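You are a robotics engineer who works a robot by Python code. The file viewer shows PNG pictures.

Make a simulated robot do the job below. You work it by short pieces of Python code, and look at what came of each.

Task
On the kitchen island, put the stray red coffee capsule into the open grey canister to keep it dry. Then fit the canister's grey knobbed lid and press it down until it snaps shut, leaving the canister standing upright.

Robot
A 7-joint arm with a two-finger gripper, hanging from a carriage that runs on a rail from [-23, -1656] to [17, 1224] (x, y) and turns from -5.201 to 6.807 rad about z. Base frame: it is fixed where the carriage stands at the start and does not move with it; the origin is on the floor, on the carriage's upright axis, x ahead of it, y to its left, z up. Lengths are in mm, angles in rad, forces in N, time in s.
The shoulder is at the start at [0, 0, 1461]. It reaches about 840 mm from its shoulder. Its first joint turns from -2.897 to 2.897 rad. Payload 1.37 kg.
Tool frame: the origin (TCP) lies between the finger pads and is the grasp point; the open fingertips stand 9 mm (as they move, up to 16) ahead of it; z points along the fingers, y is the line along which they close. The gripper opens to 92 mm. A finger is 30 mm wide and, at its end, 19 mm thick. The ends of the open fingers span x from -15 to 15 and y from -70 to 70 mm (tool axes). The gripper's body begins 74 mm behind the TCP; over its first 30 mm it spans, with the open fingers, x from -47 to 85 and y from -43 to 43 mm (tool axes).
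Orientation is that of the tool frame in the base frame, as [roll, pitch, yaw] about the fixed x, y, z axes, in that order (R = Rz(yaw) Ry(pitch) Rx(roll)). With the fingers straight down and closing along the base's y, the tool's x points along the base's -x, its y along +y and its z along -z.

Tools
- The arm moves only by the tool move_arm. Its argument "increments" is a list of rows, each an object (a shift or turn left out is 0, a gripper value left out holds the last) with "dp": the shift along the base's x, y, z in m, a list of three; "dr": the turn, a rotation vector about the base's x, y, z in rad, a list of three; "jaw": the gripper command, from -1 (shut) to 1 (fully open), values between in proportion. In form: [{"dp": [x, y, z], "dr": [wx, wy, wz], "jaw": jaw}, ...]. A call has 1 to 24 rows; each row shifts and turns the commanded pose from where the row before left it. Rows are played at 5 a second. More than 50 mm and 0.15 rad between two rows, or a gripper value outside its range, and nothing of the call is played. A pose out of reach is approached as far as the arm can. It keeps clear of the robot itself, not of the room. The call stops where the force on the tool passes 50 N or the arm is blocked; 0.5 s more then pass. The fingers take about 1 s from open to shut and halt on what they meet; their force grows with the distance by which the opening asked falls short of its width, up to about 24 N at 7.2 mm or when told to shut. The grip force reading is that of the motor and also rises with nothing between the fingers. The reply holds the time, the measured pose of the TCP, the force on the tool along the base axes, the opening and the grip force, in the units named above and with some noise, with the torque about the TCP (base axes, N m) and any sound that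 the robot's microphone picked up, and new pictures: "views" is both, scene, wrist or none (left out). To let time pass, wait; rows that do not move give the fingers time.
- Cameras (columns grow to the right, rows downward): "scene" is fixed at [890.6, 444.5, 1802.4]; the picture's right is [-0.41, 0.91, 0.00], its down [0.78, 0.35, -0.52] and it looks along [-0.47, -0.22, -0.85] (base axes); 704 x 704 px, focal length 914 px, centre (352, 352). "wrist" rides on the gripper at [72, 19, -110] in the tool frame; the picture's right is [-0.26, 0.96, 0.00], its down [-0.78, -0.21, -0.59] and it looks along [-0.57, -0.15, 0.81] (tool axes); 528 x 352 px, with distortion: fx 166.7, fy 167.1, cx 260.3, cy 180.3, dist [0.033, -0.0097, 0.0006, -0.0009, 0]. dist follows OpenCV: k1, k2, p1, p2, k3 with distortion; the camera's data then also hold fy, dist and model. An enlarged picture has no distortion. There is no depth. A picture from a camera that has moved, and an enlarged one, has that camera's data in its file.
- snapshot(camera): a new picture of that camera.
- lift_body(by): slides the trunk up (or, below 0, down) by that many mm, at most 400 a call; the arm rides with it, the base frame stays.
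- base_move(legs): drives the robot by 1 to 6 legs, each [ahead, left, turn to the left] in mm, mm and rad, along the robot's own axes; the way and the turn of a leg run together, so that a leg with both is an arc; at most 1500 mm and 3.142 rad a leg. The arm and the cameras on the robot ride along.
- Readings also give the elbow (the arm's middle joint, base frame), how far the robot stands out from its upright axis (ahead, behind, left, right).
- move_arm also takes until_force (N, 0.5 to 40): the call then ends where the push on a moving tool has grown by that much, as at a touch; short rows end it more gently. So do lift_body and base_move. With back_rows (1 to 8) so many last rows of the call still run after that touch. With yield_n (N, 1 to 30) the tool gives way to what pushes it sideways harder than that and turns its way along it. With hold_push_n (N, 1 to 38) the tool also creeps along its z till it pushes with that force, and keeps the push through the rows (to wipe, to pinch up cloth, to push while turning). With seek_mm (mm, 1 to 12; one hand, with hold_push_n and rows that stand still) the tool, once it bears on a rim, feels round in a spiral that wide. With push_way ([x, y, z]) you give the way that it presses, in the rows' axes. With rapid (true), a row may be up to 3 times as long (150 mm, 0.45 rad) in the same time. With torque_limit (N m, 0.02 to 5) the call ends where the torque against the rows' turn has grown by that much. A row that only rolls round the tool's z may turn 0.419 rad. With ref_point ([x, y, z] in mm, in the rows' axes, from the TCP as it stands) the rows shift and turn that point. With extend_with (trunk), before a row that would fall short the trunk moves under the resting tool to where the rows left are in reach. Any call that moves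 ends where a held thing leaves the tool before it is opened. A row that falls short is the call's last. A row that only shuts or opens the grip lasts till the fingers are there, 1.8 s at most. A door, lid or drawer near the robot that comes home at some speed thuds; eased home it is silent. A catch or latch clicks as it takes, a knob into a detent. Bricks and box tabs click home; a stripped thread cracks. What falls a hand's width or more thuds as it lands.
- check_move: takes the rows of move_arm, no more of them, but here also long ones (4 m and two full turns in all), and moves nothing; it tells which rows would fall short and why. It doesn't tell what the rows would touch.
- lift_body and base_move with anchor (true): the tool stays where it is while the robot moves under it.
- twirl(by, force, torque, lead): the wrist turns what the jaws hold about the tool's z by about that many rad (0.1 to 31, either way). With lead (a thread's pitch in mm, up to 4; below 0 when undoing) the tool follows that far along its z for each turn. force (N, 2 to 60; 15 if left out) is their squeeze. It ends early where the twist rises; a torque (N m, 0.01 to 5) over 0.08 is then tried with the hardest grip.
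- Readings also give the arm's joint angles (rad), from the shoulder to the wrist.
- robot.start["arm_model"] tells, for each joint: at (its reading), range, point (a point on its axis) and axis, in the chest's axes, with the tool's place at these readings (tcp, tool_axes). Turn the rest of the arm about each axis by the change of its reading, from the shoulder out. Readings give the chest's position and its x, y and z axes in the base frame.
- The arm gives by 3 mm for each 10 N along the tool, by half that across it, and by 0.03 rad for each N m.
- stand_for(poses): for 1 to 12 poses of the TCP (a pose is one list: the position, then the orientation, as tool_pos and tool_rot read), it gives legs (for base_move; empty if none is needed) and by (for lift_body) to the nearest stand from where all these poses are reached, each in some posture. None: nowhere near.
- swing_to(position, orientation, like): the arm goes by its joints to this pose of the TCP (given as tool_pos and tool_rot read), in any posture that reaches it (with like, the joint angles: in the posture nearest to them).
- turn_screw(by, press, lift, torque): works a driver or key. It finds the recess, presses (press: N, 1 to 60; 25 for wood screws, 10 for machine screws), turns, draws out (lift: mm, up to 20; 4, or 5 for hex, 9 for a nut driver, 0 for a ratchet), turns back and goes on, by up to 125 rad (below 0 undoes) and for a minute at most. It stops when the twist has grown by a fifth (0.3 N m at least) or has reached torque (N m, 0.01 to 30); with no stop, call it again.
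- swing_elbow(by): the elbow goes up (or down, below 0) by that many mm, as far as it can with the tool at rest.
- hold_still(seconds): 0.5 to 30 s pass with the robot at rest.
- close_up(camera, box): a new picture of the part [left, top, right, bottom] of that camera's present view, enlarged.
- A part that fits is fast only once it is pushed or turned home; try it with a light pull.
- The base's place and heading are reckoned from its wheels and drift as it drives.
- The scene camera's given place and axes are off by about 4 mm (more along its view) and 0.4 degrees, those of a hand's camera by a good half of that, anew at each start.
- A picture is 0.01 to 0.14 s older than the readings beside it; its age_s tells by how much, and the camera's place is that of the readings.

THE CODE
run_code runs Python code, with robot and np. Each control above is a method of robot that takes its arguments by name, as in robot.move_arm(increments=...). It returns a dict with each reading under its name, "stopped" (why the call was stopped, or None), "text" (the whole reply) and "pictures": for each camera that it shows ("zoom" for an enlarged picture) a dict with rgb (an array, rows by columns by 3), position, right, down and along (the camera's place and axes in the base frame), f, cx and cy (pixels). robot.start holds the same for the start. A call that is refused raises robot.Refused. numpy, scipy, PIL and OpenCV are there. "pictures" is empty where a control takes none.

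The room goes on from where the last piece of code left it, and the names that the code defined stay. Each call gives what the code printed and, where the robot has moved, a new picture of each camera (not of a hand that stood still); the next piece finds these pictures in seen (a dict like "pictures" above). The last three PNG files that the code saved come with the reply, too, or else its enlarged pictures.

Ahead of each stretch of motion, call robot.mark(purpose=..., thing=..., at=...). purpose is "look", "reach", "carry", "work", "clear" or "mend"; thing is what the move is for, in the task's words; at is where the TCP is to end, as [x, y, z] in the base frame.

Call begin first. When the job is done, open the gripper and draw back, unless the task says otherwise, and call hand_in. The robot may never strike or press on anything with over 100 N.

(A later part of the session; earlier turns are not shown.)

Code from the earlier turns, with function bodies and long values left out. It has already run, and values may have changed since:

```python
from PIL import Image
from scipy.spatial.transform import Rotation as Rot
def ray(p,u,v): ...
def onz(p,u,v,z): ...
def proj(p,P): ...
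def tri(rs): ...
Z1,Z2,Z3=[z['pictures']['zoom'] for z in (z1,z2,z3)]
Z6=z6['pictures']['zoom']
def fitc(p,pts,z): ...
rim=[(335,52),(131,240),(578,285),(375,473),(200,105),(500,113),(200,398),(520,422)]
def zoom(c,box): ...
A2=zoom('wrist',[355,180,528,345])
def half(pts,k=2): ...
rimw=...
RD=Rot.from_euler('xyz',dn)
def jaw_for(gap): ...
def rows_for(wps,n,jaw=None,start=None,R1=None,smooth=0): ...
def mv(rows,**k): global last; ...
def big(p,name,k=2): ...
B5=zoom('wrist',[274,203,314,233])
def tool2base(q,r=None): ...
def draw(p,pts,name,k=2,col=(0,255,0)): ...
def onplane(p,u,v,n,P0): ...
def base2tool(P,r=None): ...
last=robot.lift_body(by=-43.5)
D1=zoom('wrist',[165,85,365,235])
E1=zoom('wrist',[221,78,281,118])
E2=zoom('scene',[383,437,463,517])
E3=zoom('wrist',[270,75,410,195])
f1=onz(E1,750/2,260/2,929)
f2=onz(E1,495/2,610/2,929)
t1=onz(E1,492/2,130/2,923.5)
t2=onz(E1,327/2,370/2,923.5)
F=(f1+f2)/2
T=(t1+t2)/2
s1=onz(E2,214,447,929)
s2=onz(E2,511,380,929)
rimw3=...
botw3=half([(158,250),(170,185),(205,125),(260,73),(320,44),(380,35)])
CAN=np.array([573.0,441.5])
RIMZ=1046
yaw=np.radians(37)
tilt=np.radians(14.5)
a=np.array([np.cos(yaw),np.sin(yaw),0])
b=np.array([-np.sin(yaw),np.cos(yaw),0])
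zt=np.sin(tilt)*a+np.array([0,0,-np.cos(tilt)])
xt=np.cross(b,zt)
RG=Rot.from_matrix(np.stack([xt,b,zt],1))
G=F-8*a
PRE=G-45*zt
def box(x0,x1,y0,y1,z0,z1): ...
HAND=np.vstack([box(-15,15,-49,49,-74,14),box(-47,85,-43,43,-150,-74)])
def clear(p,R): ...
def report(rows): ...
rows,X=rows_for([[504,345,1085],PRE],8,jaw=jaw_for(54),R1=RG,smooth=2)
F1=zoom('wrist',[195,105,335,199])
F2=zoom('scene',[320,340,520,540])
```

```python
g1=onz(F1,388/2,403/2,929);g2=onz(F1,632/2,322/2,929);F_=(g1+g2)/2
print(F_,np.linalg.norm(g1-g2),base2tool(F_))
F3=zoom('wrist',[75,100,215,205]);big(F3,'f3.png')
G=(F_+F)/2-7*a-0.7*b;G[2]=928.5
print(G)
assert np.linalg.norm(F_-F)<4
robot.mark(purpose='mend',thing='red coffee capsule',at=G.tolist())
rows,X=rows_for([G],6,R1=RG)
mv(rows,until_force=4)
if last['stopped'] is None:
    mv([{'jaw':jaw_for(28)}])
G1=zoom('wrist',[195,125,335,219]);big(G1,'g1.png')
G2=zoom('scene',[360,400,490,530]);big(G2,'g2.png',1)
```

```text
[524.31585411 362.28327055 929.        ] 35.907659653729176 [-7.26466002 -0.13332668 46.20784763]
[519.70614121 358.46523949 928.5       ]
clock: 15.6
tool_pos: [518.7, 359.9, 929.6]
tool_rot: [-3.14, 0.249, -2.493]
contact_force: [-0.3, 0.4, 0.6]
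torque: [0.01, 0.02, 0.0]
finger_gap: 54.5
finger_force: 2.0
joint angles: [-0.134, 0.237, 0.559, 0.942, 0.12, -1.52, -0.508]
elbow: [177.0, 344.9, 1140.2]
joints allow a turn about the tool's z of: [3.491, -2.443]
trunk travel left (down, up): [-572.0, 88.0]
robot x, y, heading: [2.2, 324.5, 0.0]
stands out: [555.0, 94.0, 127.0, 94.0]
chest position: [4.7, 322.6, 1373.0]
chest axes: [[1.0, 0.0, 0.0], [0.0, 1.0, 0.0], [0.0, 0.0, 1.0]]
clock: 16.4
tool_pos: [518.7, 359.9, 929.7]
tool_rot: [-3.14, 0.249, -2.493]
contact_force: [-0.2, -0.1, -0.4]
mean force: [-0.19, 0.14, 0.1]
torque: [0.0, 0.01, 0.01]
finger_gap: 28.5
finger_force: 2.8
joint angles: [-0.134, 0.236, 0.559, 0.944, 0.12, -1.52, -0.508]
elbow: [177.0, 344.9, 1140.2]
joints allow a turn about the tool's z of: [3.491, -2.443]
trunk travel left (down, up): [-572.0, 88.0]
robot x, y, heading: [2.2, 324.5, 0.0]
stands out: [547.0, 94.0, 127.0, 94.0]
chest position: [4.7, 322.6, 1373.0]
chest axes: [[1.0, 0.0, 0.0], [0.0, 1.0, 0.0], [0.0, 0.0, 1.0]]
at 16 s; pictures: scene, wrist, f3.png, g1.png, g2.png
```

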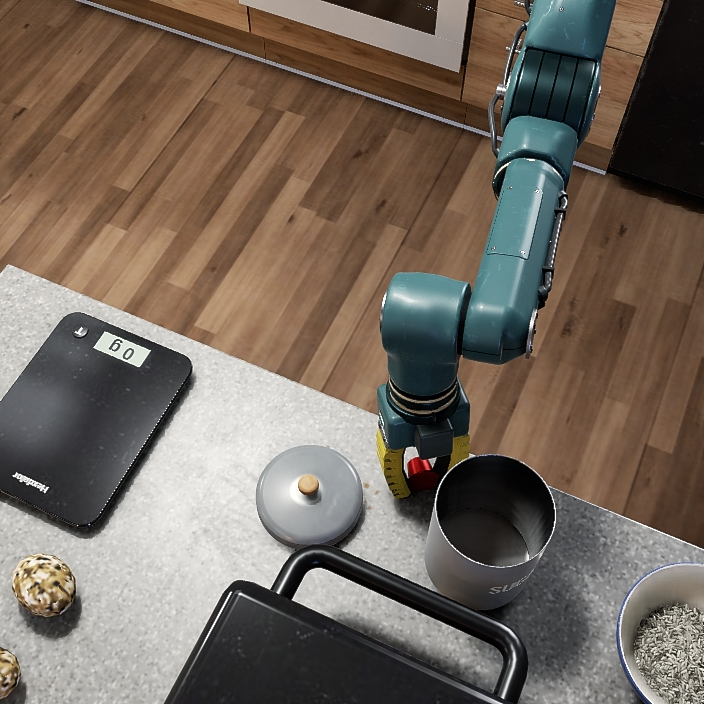

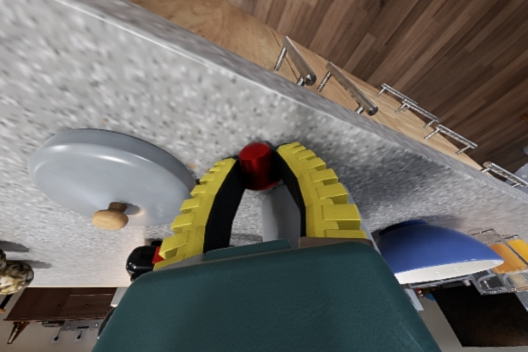

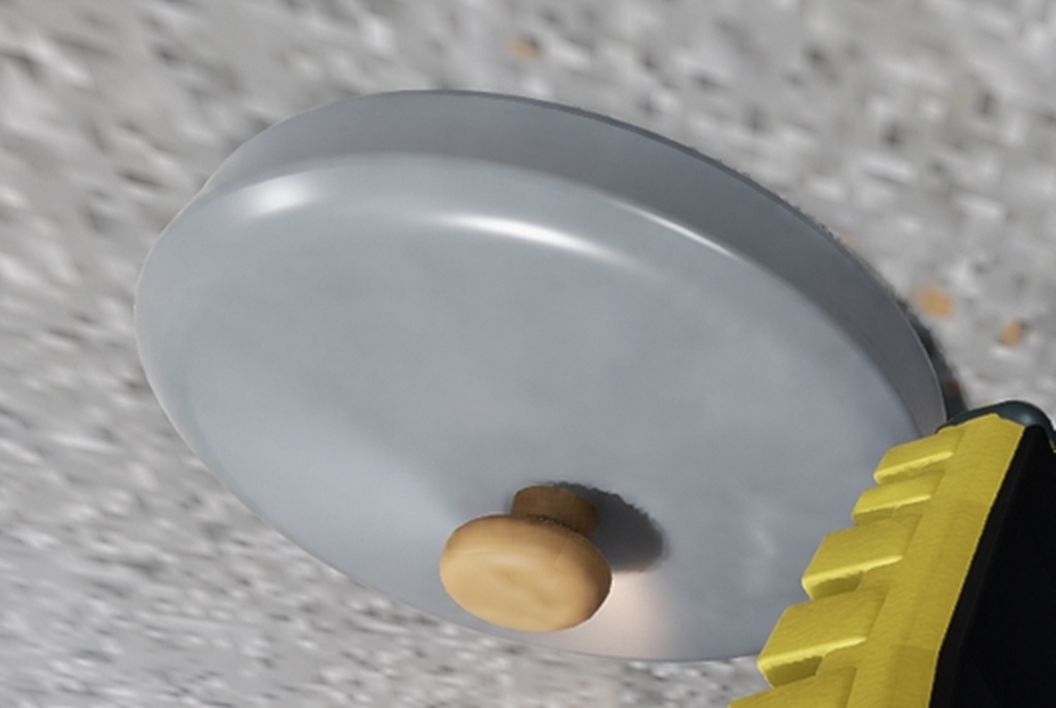

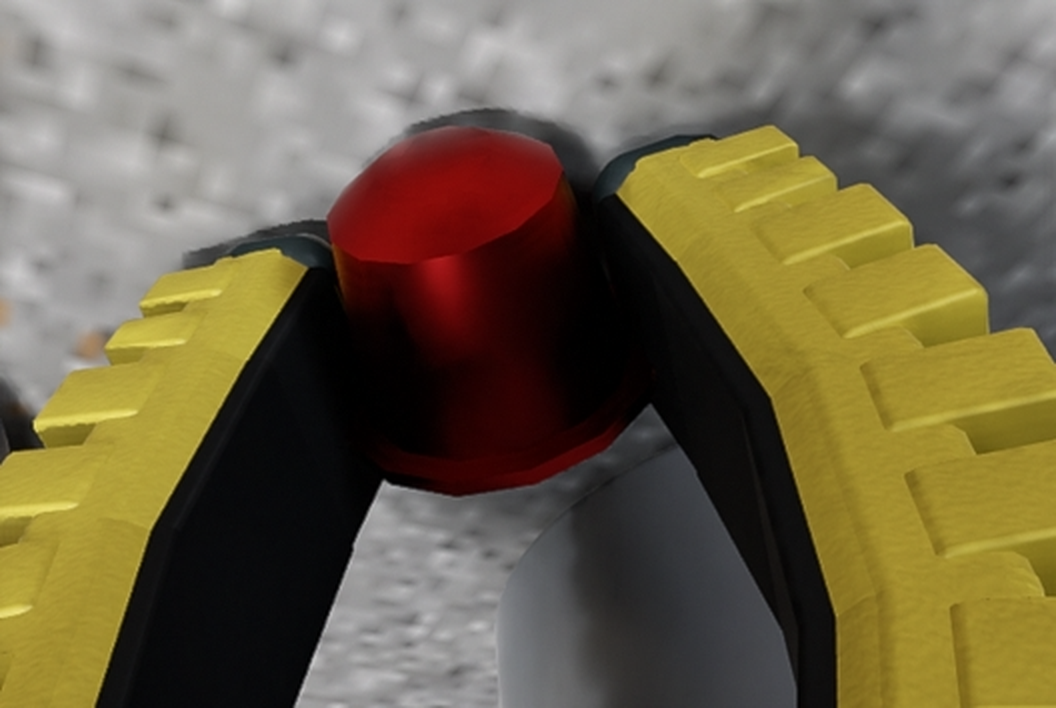

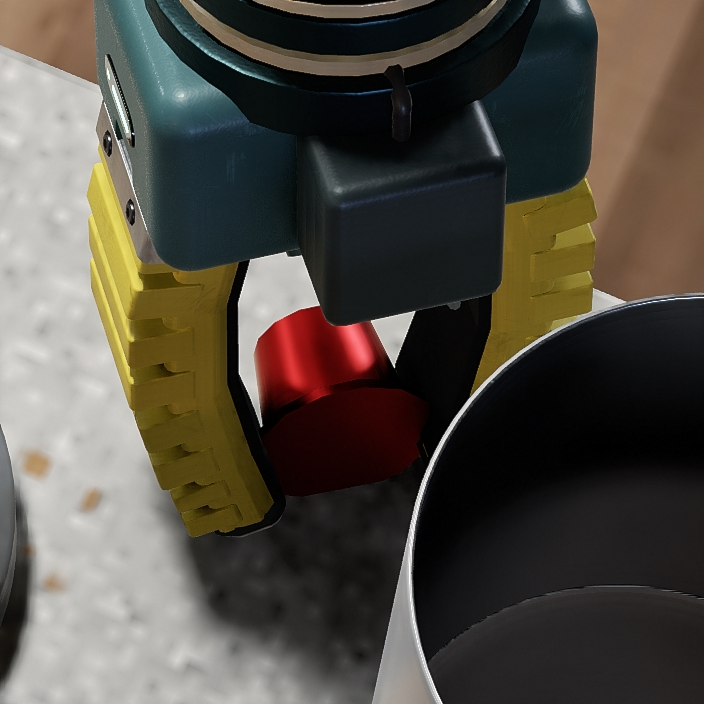

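```python
mv([{'jaw':jaw_for(23)}])
G1=zoom('wrist',[195,125,335,219]);G2=zoom('scene',[375,425,475,525])
def bigg(p,name,k=2,g=0.55):
    im=(255*(p['rgb']/255.)**g).astype(np.uint8)
    Image.fromarray(im).resize((im.shape[1]*k,im.shape[0]*k),Image.LANCZOS).save(name)
bigg(G1,'g1.png');bigg(G2,'g2.png',1)
G3=zoom('wrist',[20,120,200,240]);big(G3,'g3.png')
```

```text
clock: 17.3
tool_pos: [518.7, 359.9, 929.8]
tool_rot: [-3.14, 0.249, -2.493]
contact_force: [-1.2, 0.5, 0.4]
mean force: [0.1, 0.24, 0.16]
torque: [-0.01, 0.02, 0.01]
finger_gap: 26.1
finger_force: 7.7
joint angles: [-0.134, 0.236, 0.559, 0.944, 0.12, -1.52, -0.508]
elbow: [177.0, 344.9, 1140.2]
joints allow a turn about the tool's z of: [3.491, -2.443]
trunk travel left (down, up): [-572.0, 88.0]
robot x, y, heading: [2.2, 324.5, 0.0]
stands out: [546.0, 94.0, 127.0, 94.0]
chest position: [4.7, 322.6, 1373.0]
chest axes: [[1.0, 0.0, 0.0], [0.0, 1.0, 0.0], [0.0, 0.0, 1.0]]
at 17 s; pictures: scene, wrist, g1.png, g2.png, g3.png
```

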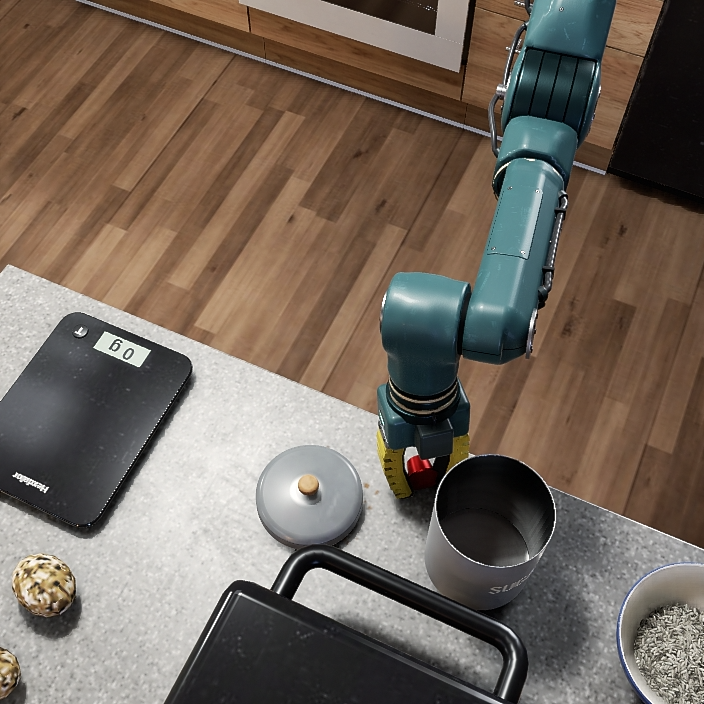

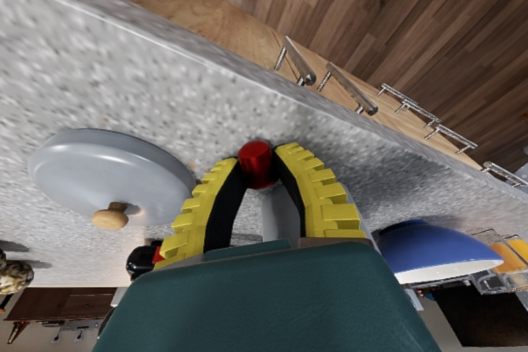

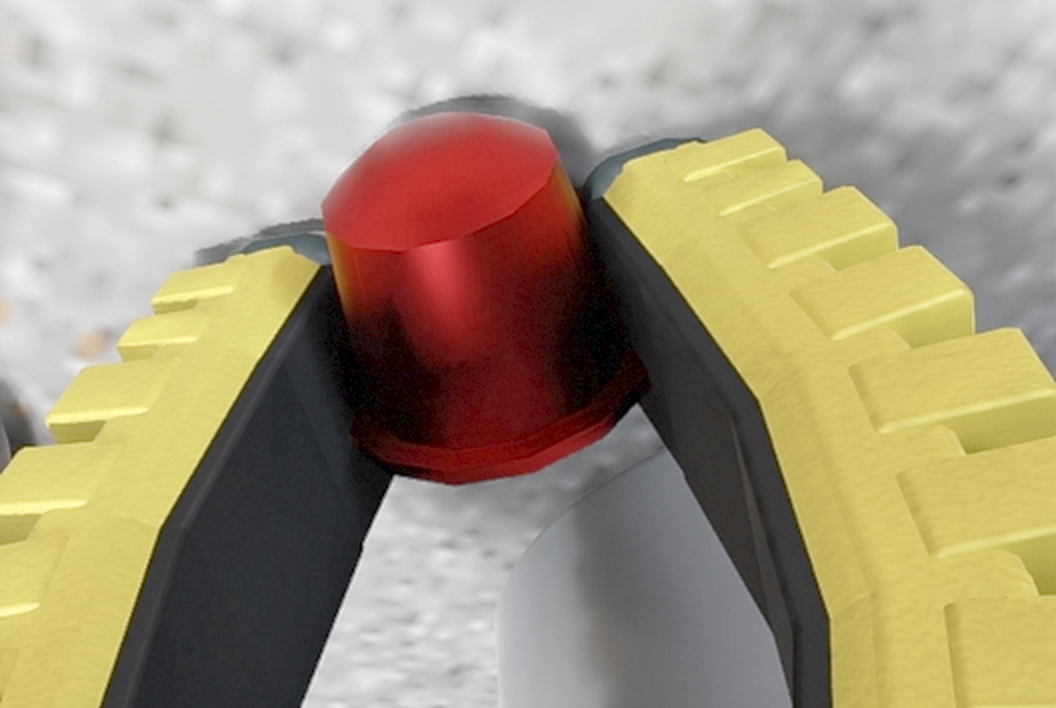

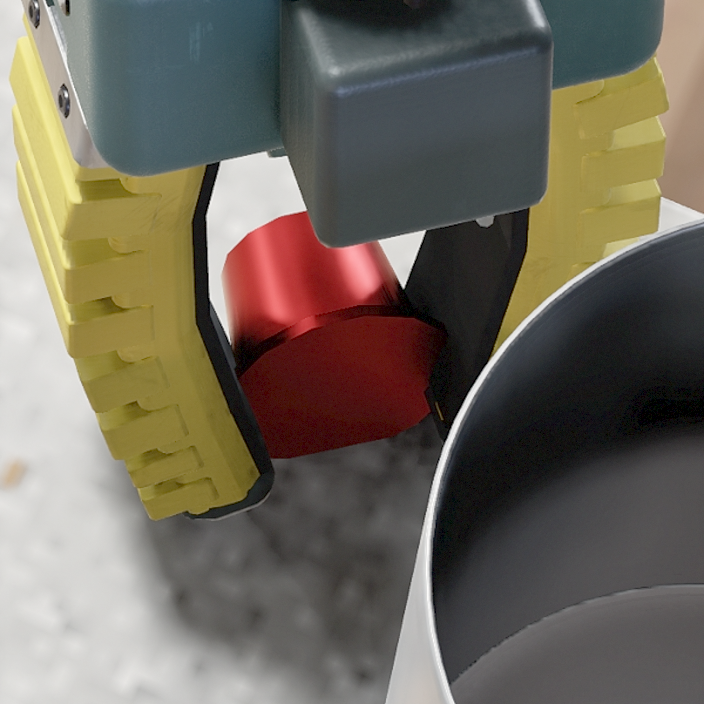

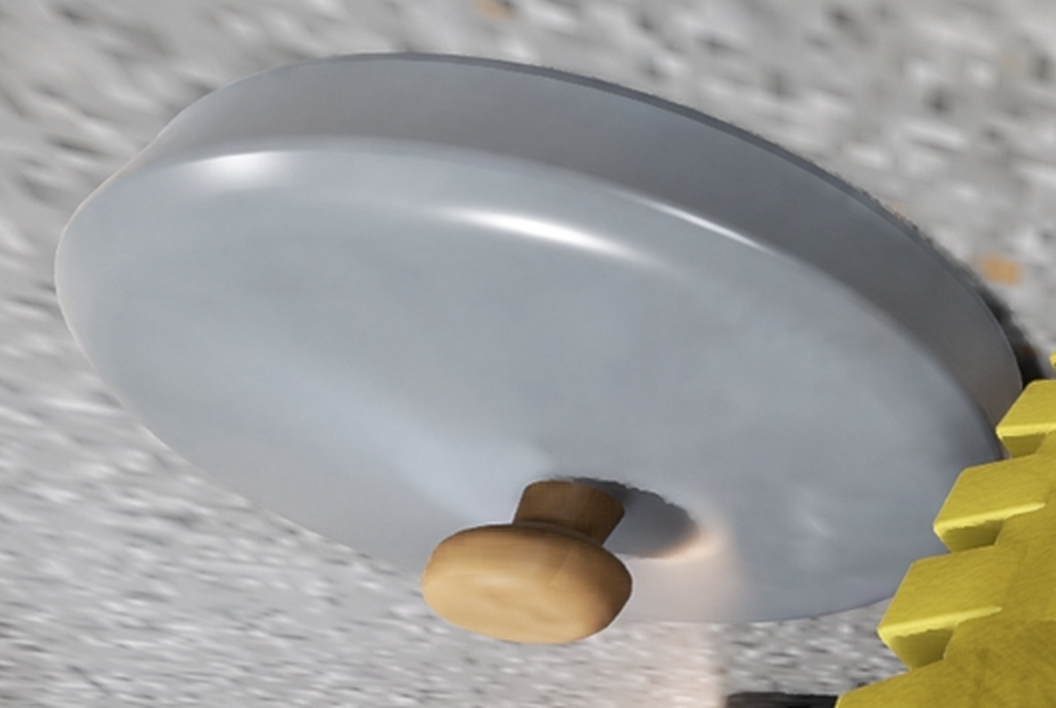

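```python
RV=Rot.from_euler('z',yaw)*RD
rows,X=rows_for([[508,351,1000],[510,352,1092],[540,395,1096],[573.5,441.5,1082]],15,R1=RV,smooth=2)
report(rows)
c=robot.check_move(increments=rows)['text'];print(c)
assert 'every row' in c
robot.mark(purpose='carry',thing='red coffee capsule',at=[573,441.5,984])
mv(rows)
H1=zoom('wrist',[165,85,365,250]);big(H1,'h1.png')
H2=zoom('scene',[400,400,600,600]);big(H2,'h2.png',1)
```

```text
[517. 359. 938.] 13.2 0.008
[516. 357. 950.] 14.6 0.012
[513. 355. 965.] 16.5 0.015
[511. 354. 984.] 26.3 0.017
[ 510.  352. 1004.] 34.4 0.019
[ 509.  352. 1026.] 35.5 0.021
[ 509.  352. 1049.] 35.6 0.022
[ 511.  354. 1072.] 35.5 0.022
[ 518.  364. 1090.] 38.1 0.022
[ 531.  381. 1094.] 35.6 0.021
[ 542.  398. 1093.] 33.3 0.019
[ 553.  413. 1090.] 29.9 0.017
[ 562.  425. 1087.] 26.6 0.015
[ 569.  435. 1084.] 23.9 0.012
[ 574.  442. 1082.] 22.0 0.008
every row is in reach
clock: 20.8
tool_pos: [574.8, 443.9, 1081.0]
tool_rot: [3.141, 0.0, -2.495]
contact_force: [0.0, -0.1, 0.0]
torque: [-0.01, 0.0, -0.01]
finger_gap: 26.1
finger_force: 8.3
joint angles: [-0.309, 0.96, 0.354, 0.468, 0.0, -1.778, -0.335]
elbow: [279.5, 411.2, 1276.5]
joints allow a turn about the tool's z of: [3.316, -2.618]
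trunk travel left (down, up): [-572.0, 88.0]
robot x, y, heading: [2.2, 324.5, 0.0]
stands out: [618.0, 94.0, 220.0, 94.0]
chest position: [4.7, 322.6, 1373.0]
chest axes: [[1.0, 0.0, -0.0001], [0.0, 1.0, 0.0], [0.0001, 0.0, 1.0]]
at 21 s; pictures: scene, wrist, h1.png, h2.png
```

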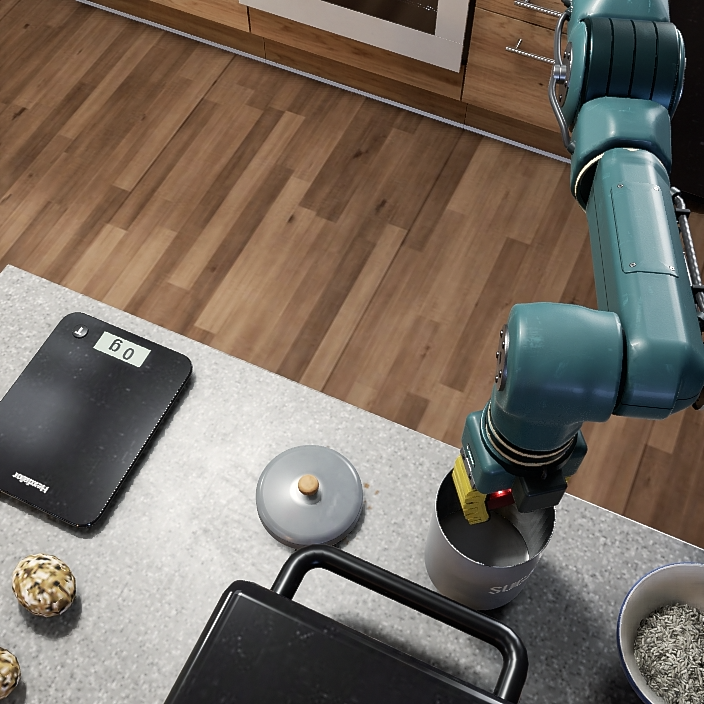

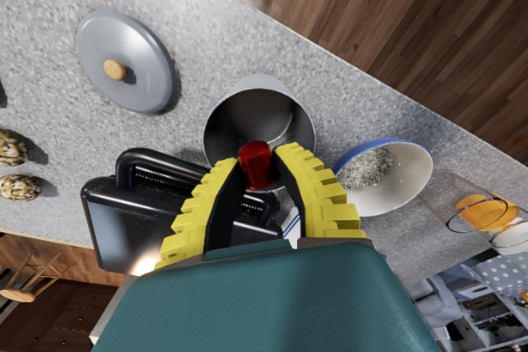

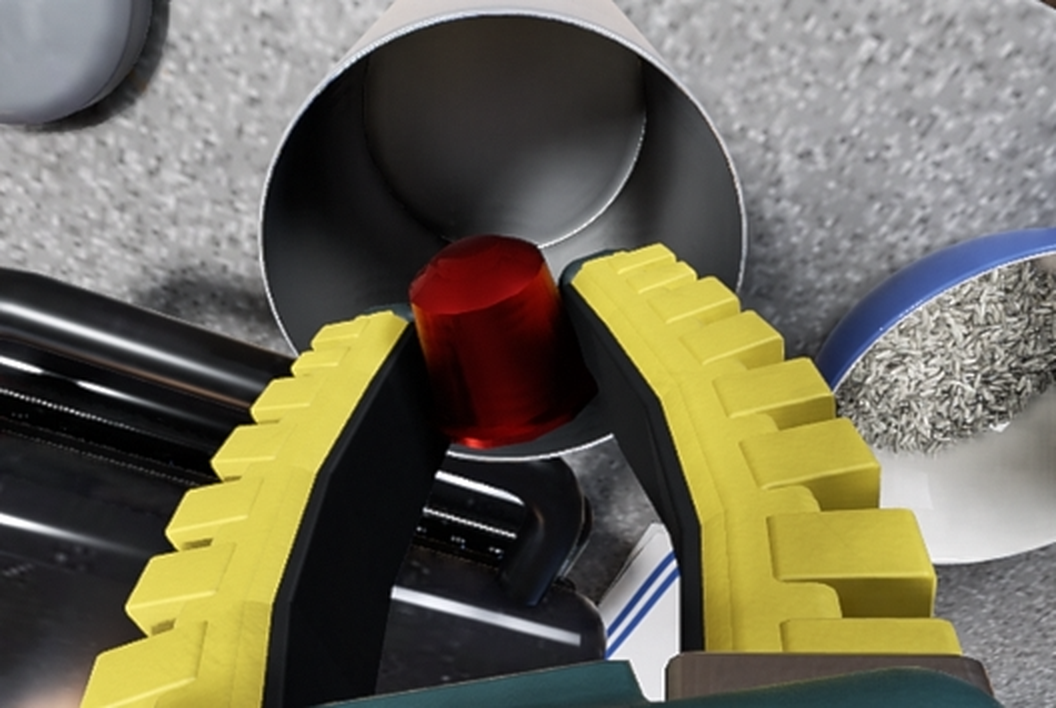

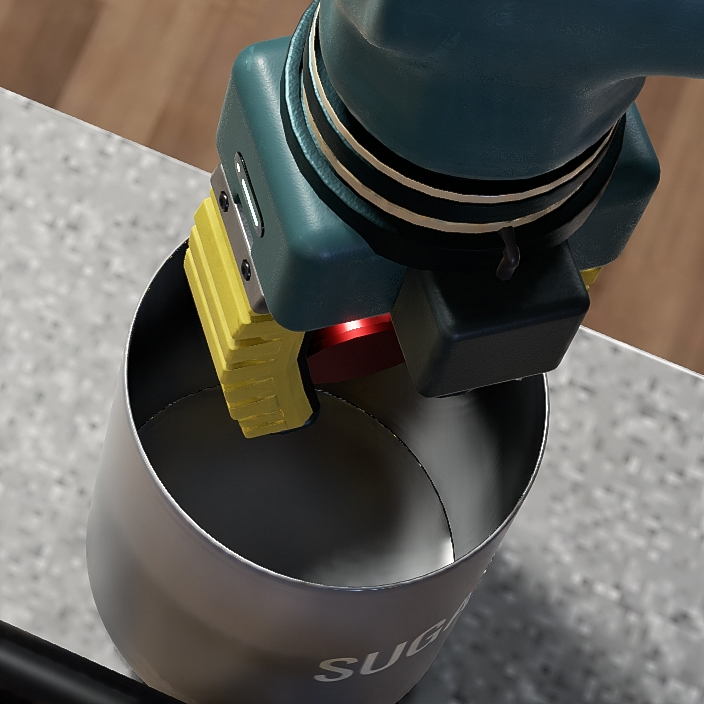

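```python
rimw4=half([(293,350),(268,295),(260,230),(270,170),(300,110),(350,58),(420,22),(500,11),(580,22),(650,57),(705,115),(738,185),(745,240),(739,288),(600,440),(550,455),(500,459),(455,456)])
for z in (1043,1044,1045,1046,1047,1048):
    c,e=fitc(H1,rimw4,z);print(z,c,e,base2tool([c[0],c[1],z]).round(1),fitc(E3,rimw3,z)[0],fitc(Z2,rim,z)[0])
H3=zoom('wrist',[65,0,195,125]);big(H3,'h3.png')
lastH=last
```

```text
1043 [573.  440.7  53.4] 0.43 [ 3.4 -1.5 38. ] [574.8 442.7  53.2] [564.1 435.7  52.9]
1044 [572.6 440.5  53. ] 0.43 [ 3.8 -1.4 37. ] [574.1 442.3  52.8] [564.6 435.7  52.8]
1045 [572.1 440.3  52.7] 0.43 [ 4.3 -1.3 36. ] [573.5 442.   52.5] [565.  435.7  52.7]
1046 [571.7 440.1  52.3] 0.43 [ 4.8 -1.2 35. ] [572.8 441.6  52.2] [565.4 435.8  52.7]
1047 [571.2 440.   52. ] 0.42 [ 5.2 -1.  34. ] [572.2 441.2  51.8] [565.8 435.8  52.6]
1048 [570.8 439.8  51.6] 0.42 [ 5.7 -0.9 33. ] [571.6 440.9  51.5] [566.3 435.8  52.5]
at 21 s; pictures: h3.png
```

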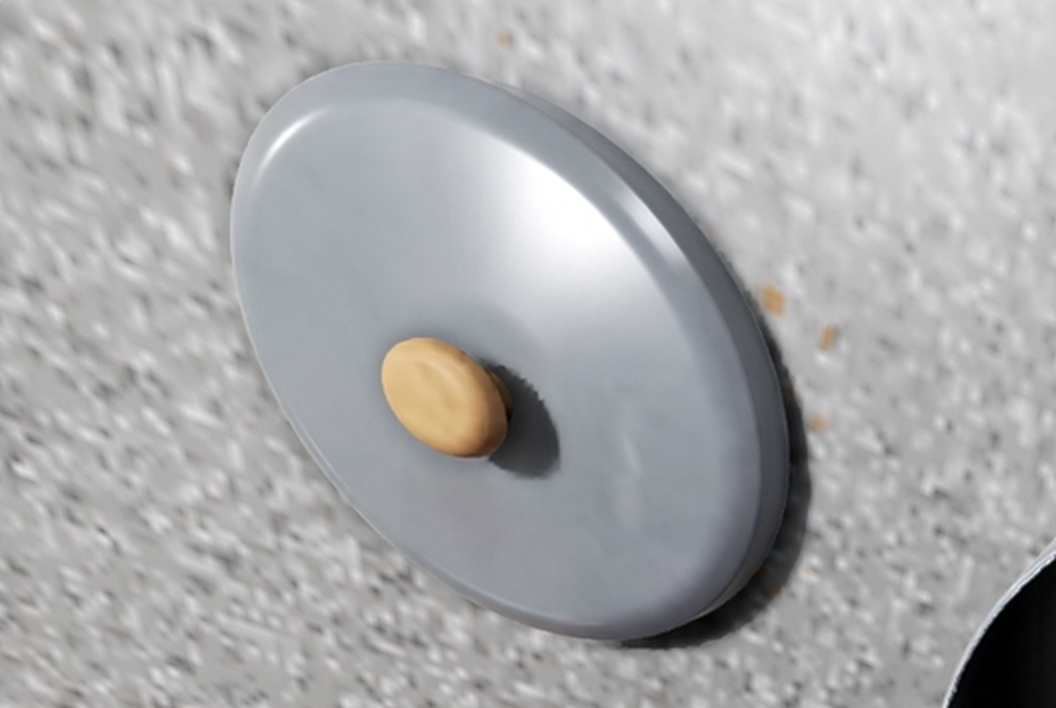

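```python
CAN=np.array([572.5,440.2]);RIMZ=1045
robot.mark(purpose='carry',thing='red coffee capsule',at=[572.5,440,981])
rows,X=rows_for([[572.6,440,1064]],2)
mv(rows)
last=robot.lift_body(by=981-last['tool_pos'][2],until_force=4);print(last['text'])
I1=zoom('wrist',[100,60,420,290]);bigg(I1,'i1.png',2,0.7)
I2=zoom('scene',[400,420,600,620]);big(I2,'i2.png',1)
```

```text
clock: 21.6
tool_pos: [572.7, 438.4, 1066.2]
tool_rot: [3.141, 0.002, -2.495]
contact_force: [-0.3, 0.1, -0.2]
torque: [0.02, 0.03, -0.02]
finger_gap: 26.1
finger_force: 8.0
joint angles: [-0.304, 0.911, 0.367, 0.489, 0.002, -1.765, -0.342]
elbow: [273.2, 408.9, 1265.2]
joints allow a turn about the tool's z of: [3.316, -2.618]
trunk travel left (down, up): [-572.0, 88.0]
robot x, y, heading: [2.2, 324.5, 0.0]
stands out: [614.0, 94.0, 215.0, 94.0]
chest position: [4.7, 322.6, 1373.0]
chest axes: [[1.0, 0.0, 0.0], [0.0, 1.0, 0.0], [0.0, 0.0, 1.0]]
clock: 27.3
tool_pos: [571.8, 439.0, 979.0]
tool_rot: [3.141, 0.0, -2.495]
contact_force: [-0.2, -0.1, -0.8]
torque: [0.0, 0.0, 0.0]
finger_gap: 26.1
finger_force: 7.8
joint angles: [-0.304, 0.916, 0.344, 0.501, 0.002, -1.759, -0.342]
elbow: [275.5, 408.5, 1184.1]
trunk travel left (down, up): [-487.0, 173.0]
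robot x, y, heading: [2.2, 324.5, 0.0]
stands out: [614.0, 94.0, 215.0, 94.0]
chest position: [4.7, 323.9, 1291.1]
chest axes: [[1.0, 0.0, -0.0001], [0.0, 1.0, 0.0], [0.0001, 0.0, 1.0]]
at 27 s; pictures: scene, wrist, i1.png, i2.png
```

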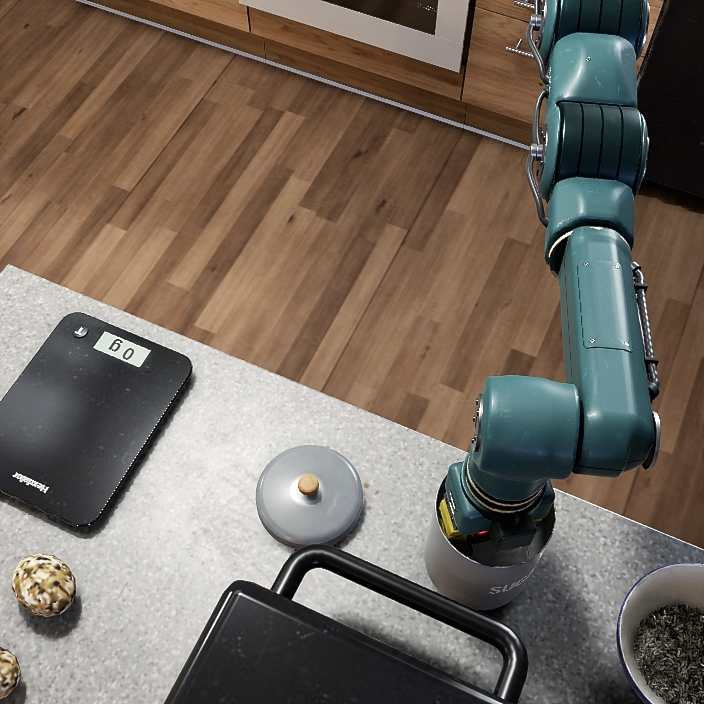

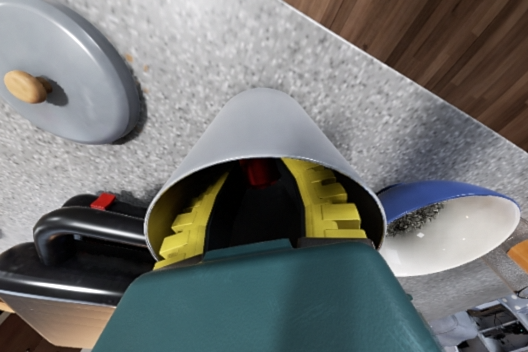

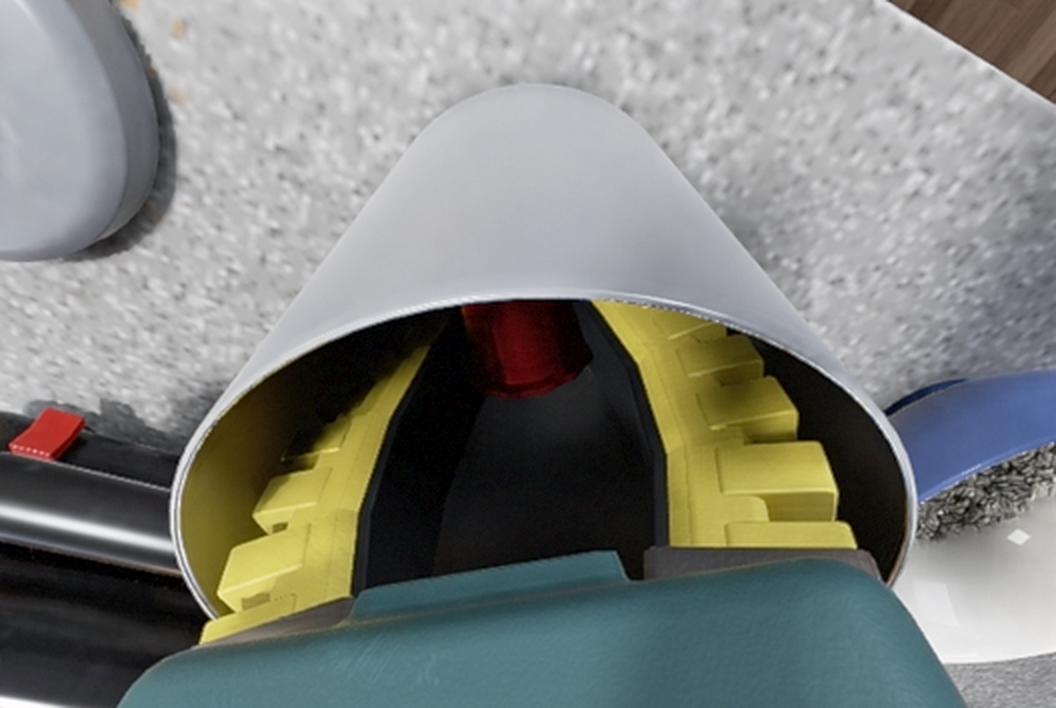

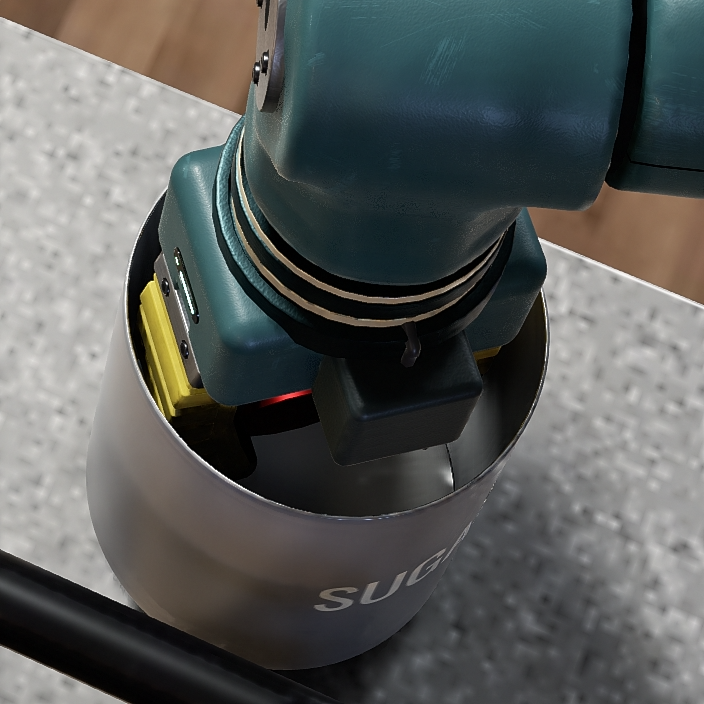

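```python
rimw5=half([(208,617),(185,578),(172,520),(183,460),(220,405),(280,358),(350,323),(430,302),(540,293),(640,298),(720,315),(800,350),(860,393),(900,450),(914,510),(905,560)])
for z in (1043,1044,1045,1046,1047):
    c,e=fitc(I1,rimw5,z);print(z,c,e,base2tool([c[0],c[1],z]).round(1))
I3=zoom('wrist',[0,0,150,150])
lastI=last
robot.mark(purpose='clear',thing='red coffee capsule',at=[572,439,1075])
mv([{'jaw':jaw_for(38.5)},{}])
I4=zoom('wrist',[150,120,390,280]);bigg(I4,'i4.png',2,0.5)
I5=zoom('scene',[400,420,600,620]);bigg(I5,'i5.png',1,0.7)
big(I3,'i3.png')
```

```text
1043 [577.5 441.8  57. ] 0.38 [ -6.2  -1.2 -64. ]
1044 [576.  441.1  55.8] 0.37 [ -4.6  -0.8 -65. ]
1045 [574.4 440.5  54.6] 0.36 [ -3.   -0.3 -66. ]
1046 [572.8 439.8  53.4] 0.36 [ -1.3   0.1 -67. ]
1047 [571.2 439.1  52.2] 0.35 [  0.4   0.5 -68. ]
clock: 28.1
tool_pos: [571.9, 439.1, 979.1]
tool_rot: [3.141, 0.0, -2.495]
contact_force: [0.3, 0.3, -0.2]
mean force: [0.01, 0.18, -0.65]
torque: [-0.02, 0.04, -0.04]
finger_gap: 39.4
finger_force: 2.3
joint angles: [-0.304, 0.916, 0.344, 0.503, 0.002, -1.759, -0.342]
elbow: [275.5, 408.5, 1184.1]
joints allow a turn about the tool's z of: [3.316, -2.618]
trunk travel left (down, up): [-487.0, 173.0]
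robot x, y, heading: [2.2, 324.5, 0.0]
stands out: [614.0, 94.0, 215.0, 94.0]
chest position: [4.7, 323.9, 1291.1]
chest axes: [[1.0, 0.0, 0.0], [0.0, 1.0, 0.0], [0.0, 0.0, 1.0]]
at 28 s; pictures: scene, wrist, i4.png, i5.png, i3.png
```

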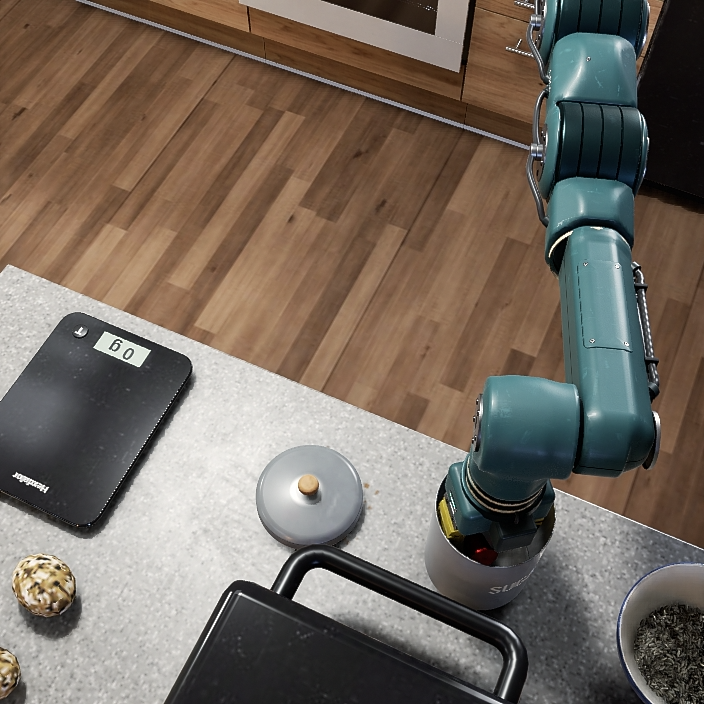

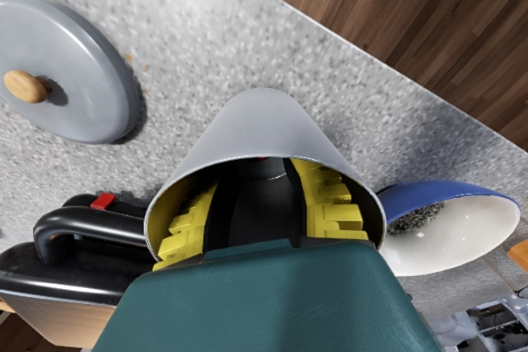

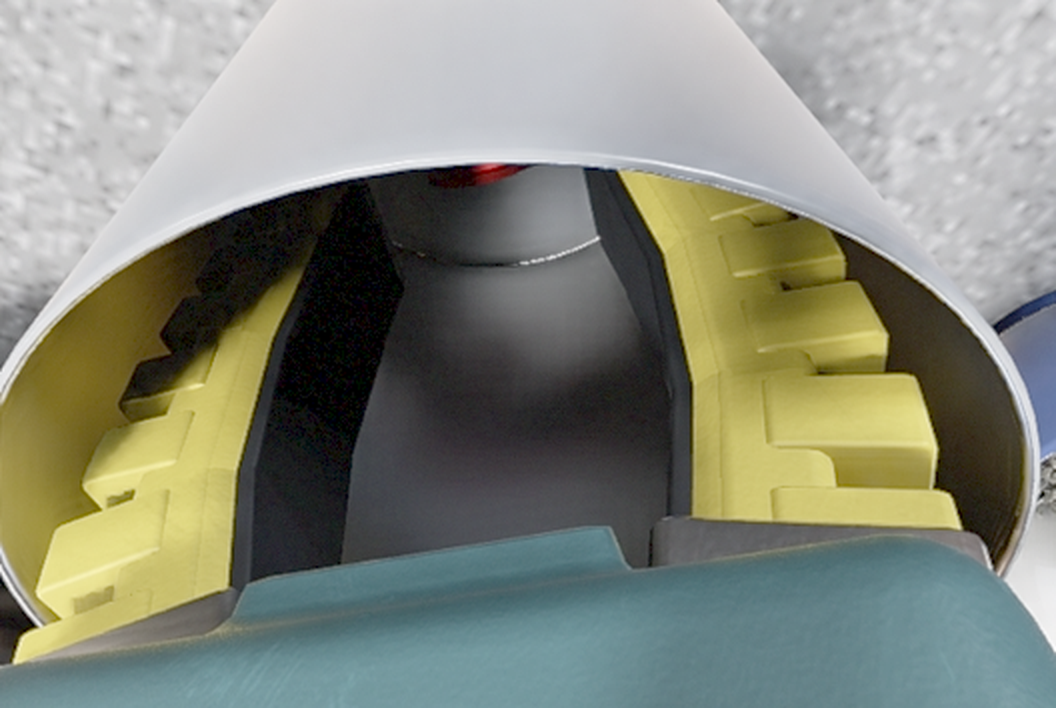

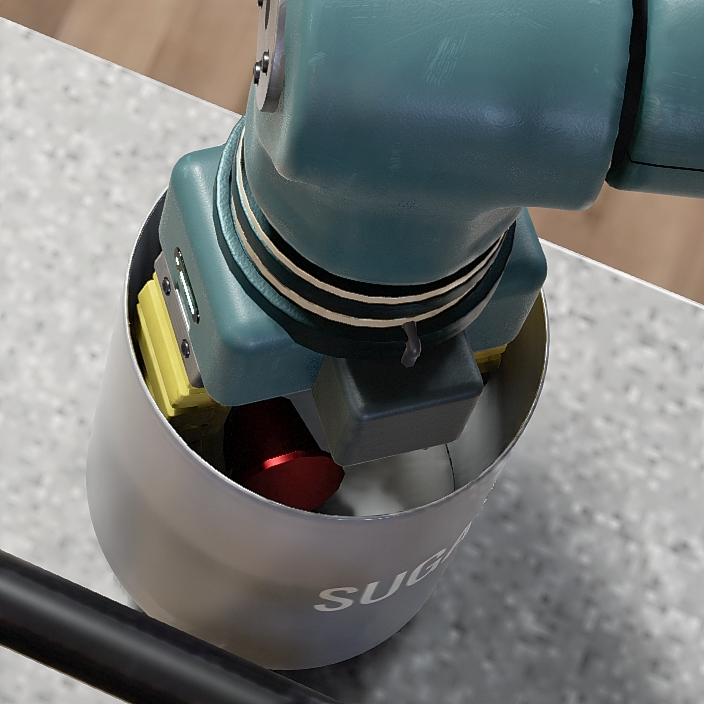

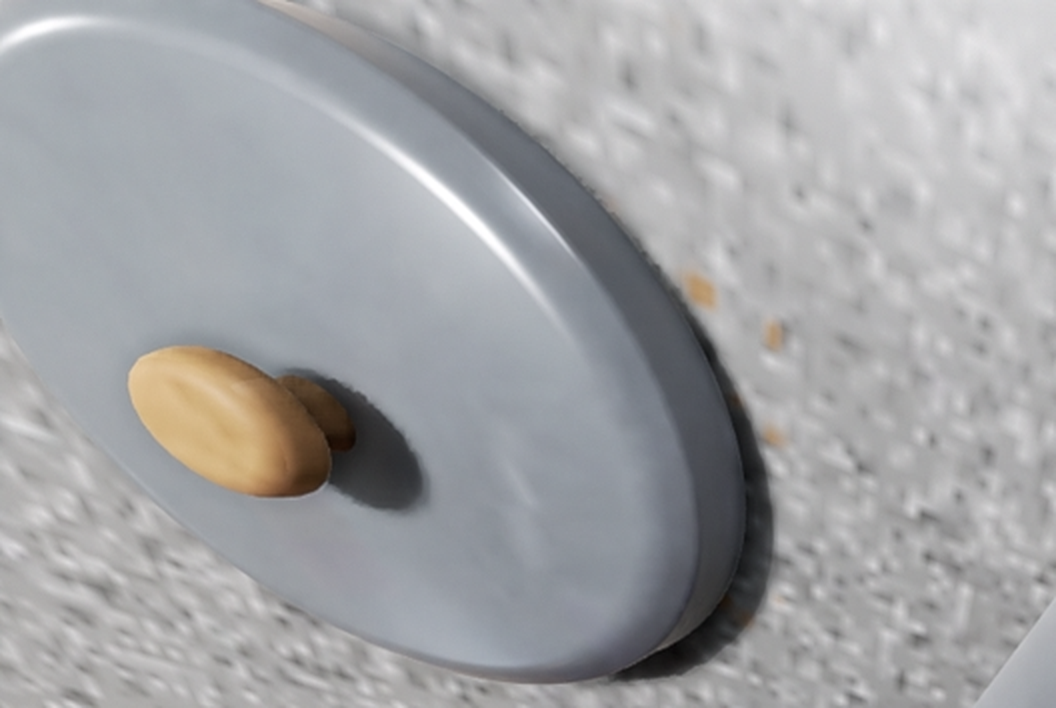

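```python
CAN=np.array([572.0,439.7]);RIMZ=1046.3
KN,res=tri([ray(B5,258,202),ray(D1,127.5,173),ray(F3,263,286.5),ray(G3,263.5,291.5),ray(H3,222.5,198.5),ray(I3,114.5,210.5)]);print(KN,res)
print(tri([ray(F3,263,286.5),ray(G3,263.5,291.5),ray(H3,222.5,198.5),ray(I3,114.5,210.5)]))
assert np.linalg.norm(KN-[584,261,951])<4
p=np.array(last['tool_pos'])
rows,X=rows_for([[p[0],p[1],1050],[p[0],p[1],1092],[576,380,1095],[KN[0]-2,KN[1]+8,1085],[KN[0],KN[1],990]],16,R1=RV,smooth=2)
print(X.round(1))
c=robot.check_move(increments=rows+[{'dp':[0,0,-0.04]}])['text'];print(c)
assert 'every row' in c
robot.mark(purpose='reach',thing='grey knobbed lid',at=KN.tolist())
mv(rows)
J1=zoom('wrist',[185,85,345,192]);big(J1,'j1.png')
J2=zoom('scene',[230,380,410,560]);big(J2,'j2.png',1)
J3=zoom('scene',[400,440,590,630]);bigg(J3,'j3.png',1,0.7)
```

```text
[582.75964642 260.42820154 950.83368118] [1.1, 1.3, 0.6, 1.4, 0.5, 1.1]
(array([582.55350691, 259.87631637, 950.41701435]), [0.5, 0.9, 0.6, 0.9])
[[ 571.9  439.1  979.1]
 [ 571.9  439.1  989.5]
 [ 571.9  439.1 1004.6]
 [ 571.9  439.1 1023.8]
 [ 571.9  439.1 1046.5]
 [ 571.9  439.1 1071.8]
 [ 573.   423.5 1091.2]
 [ 574.9  395.1 1093.9]
 [ 576.5  365.8 1093.1]
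 [ 577.9  336.5 1091.1]
 [ 579.1  308.1 1088. ]
 [ 580.3  283.7 1076.4]
 [ 581.2  269.7 1056.3]
 [ 581.8  264.2 1034.6]
 [ 582.2  262.6 1015.4]
 [ 582.5  261.3 1000.4]
 [ 582.8  260.4  990. ]]
every row is in reach
clock: 31.8
tool_pos: [580.8, 260.1, 989.5]
tool_rot: [3.141, 0.0, -2.495]
contact_force: [0.4, -0.6, -0.4]
torque: [-0.01, 0.0, 0.0]
finger_gap: 39.6
finger_force: 2.8
joint angles: [0.005, 0.927, 0.356, 0.496, 0.002, -1.778, -0.651]
elbow: [289.0, 320.8, 1186.9]
joints allow a turn about the tool's z of: [3.665, -2.269]
trunk travel left (down, up): [-487.0, 173.0]
robot x, y, heading: [2.2, 324.5, 0.0]
stands out: [623.0, 94.0, 127.0, 111.0]
chest position: [4.7, 323.9, 1291.1]
chest axes: [[1.0, 0.0, 0.0], [0.0, 1.0, 0.0], [0.0, 0.0, 1.0]]
at 32 s; pictures: scene, wrist, j1.png, j2.png, j3.png
```

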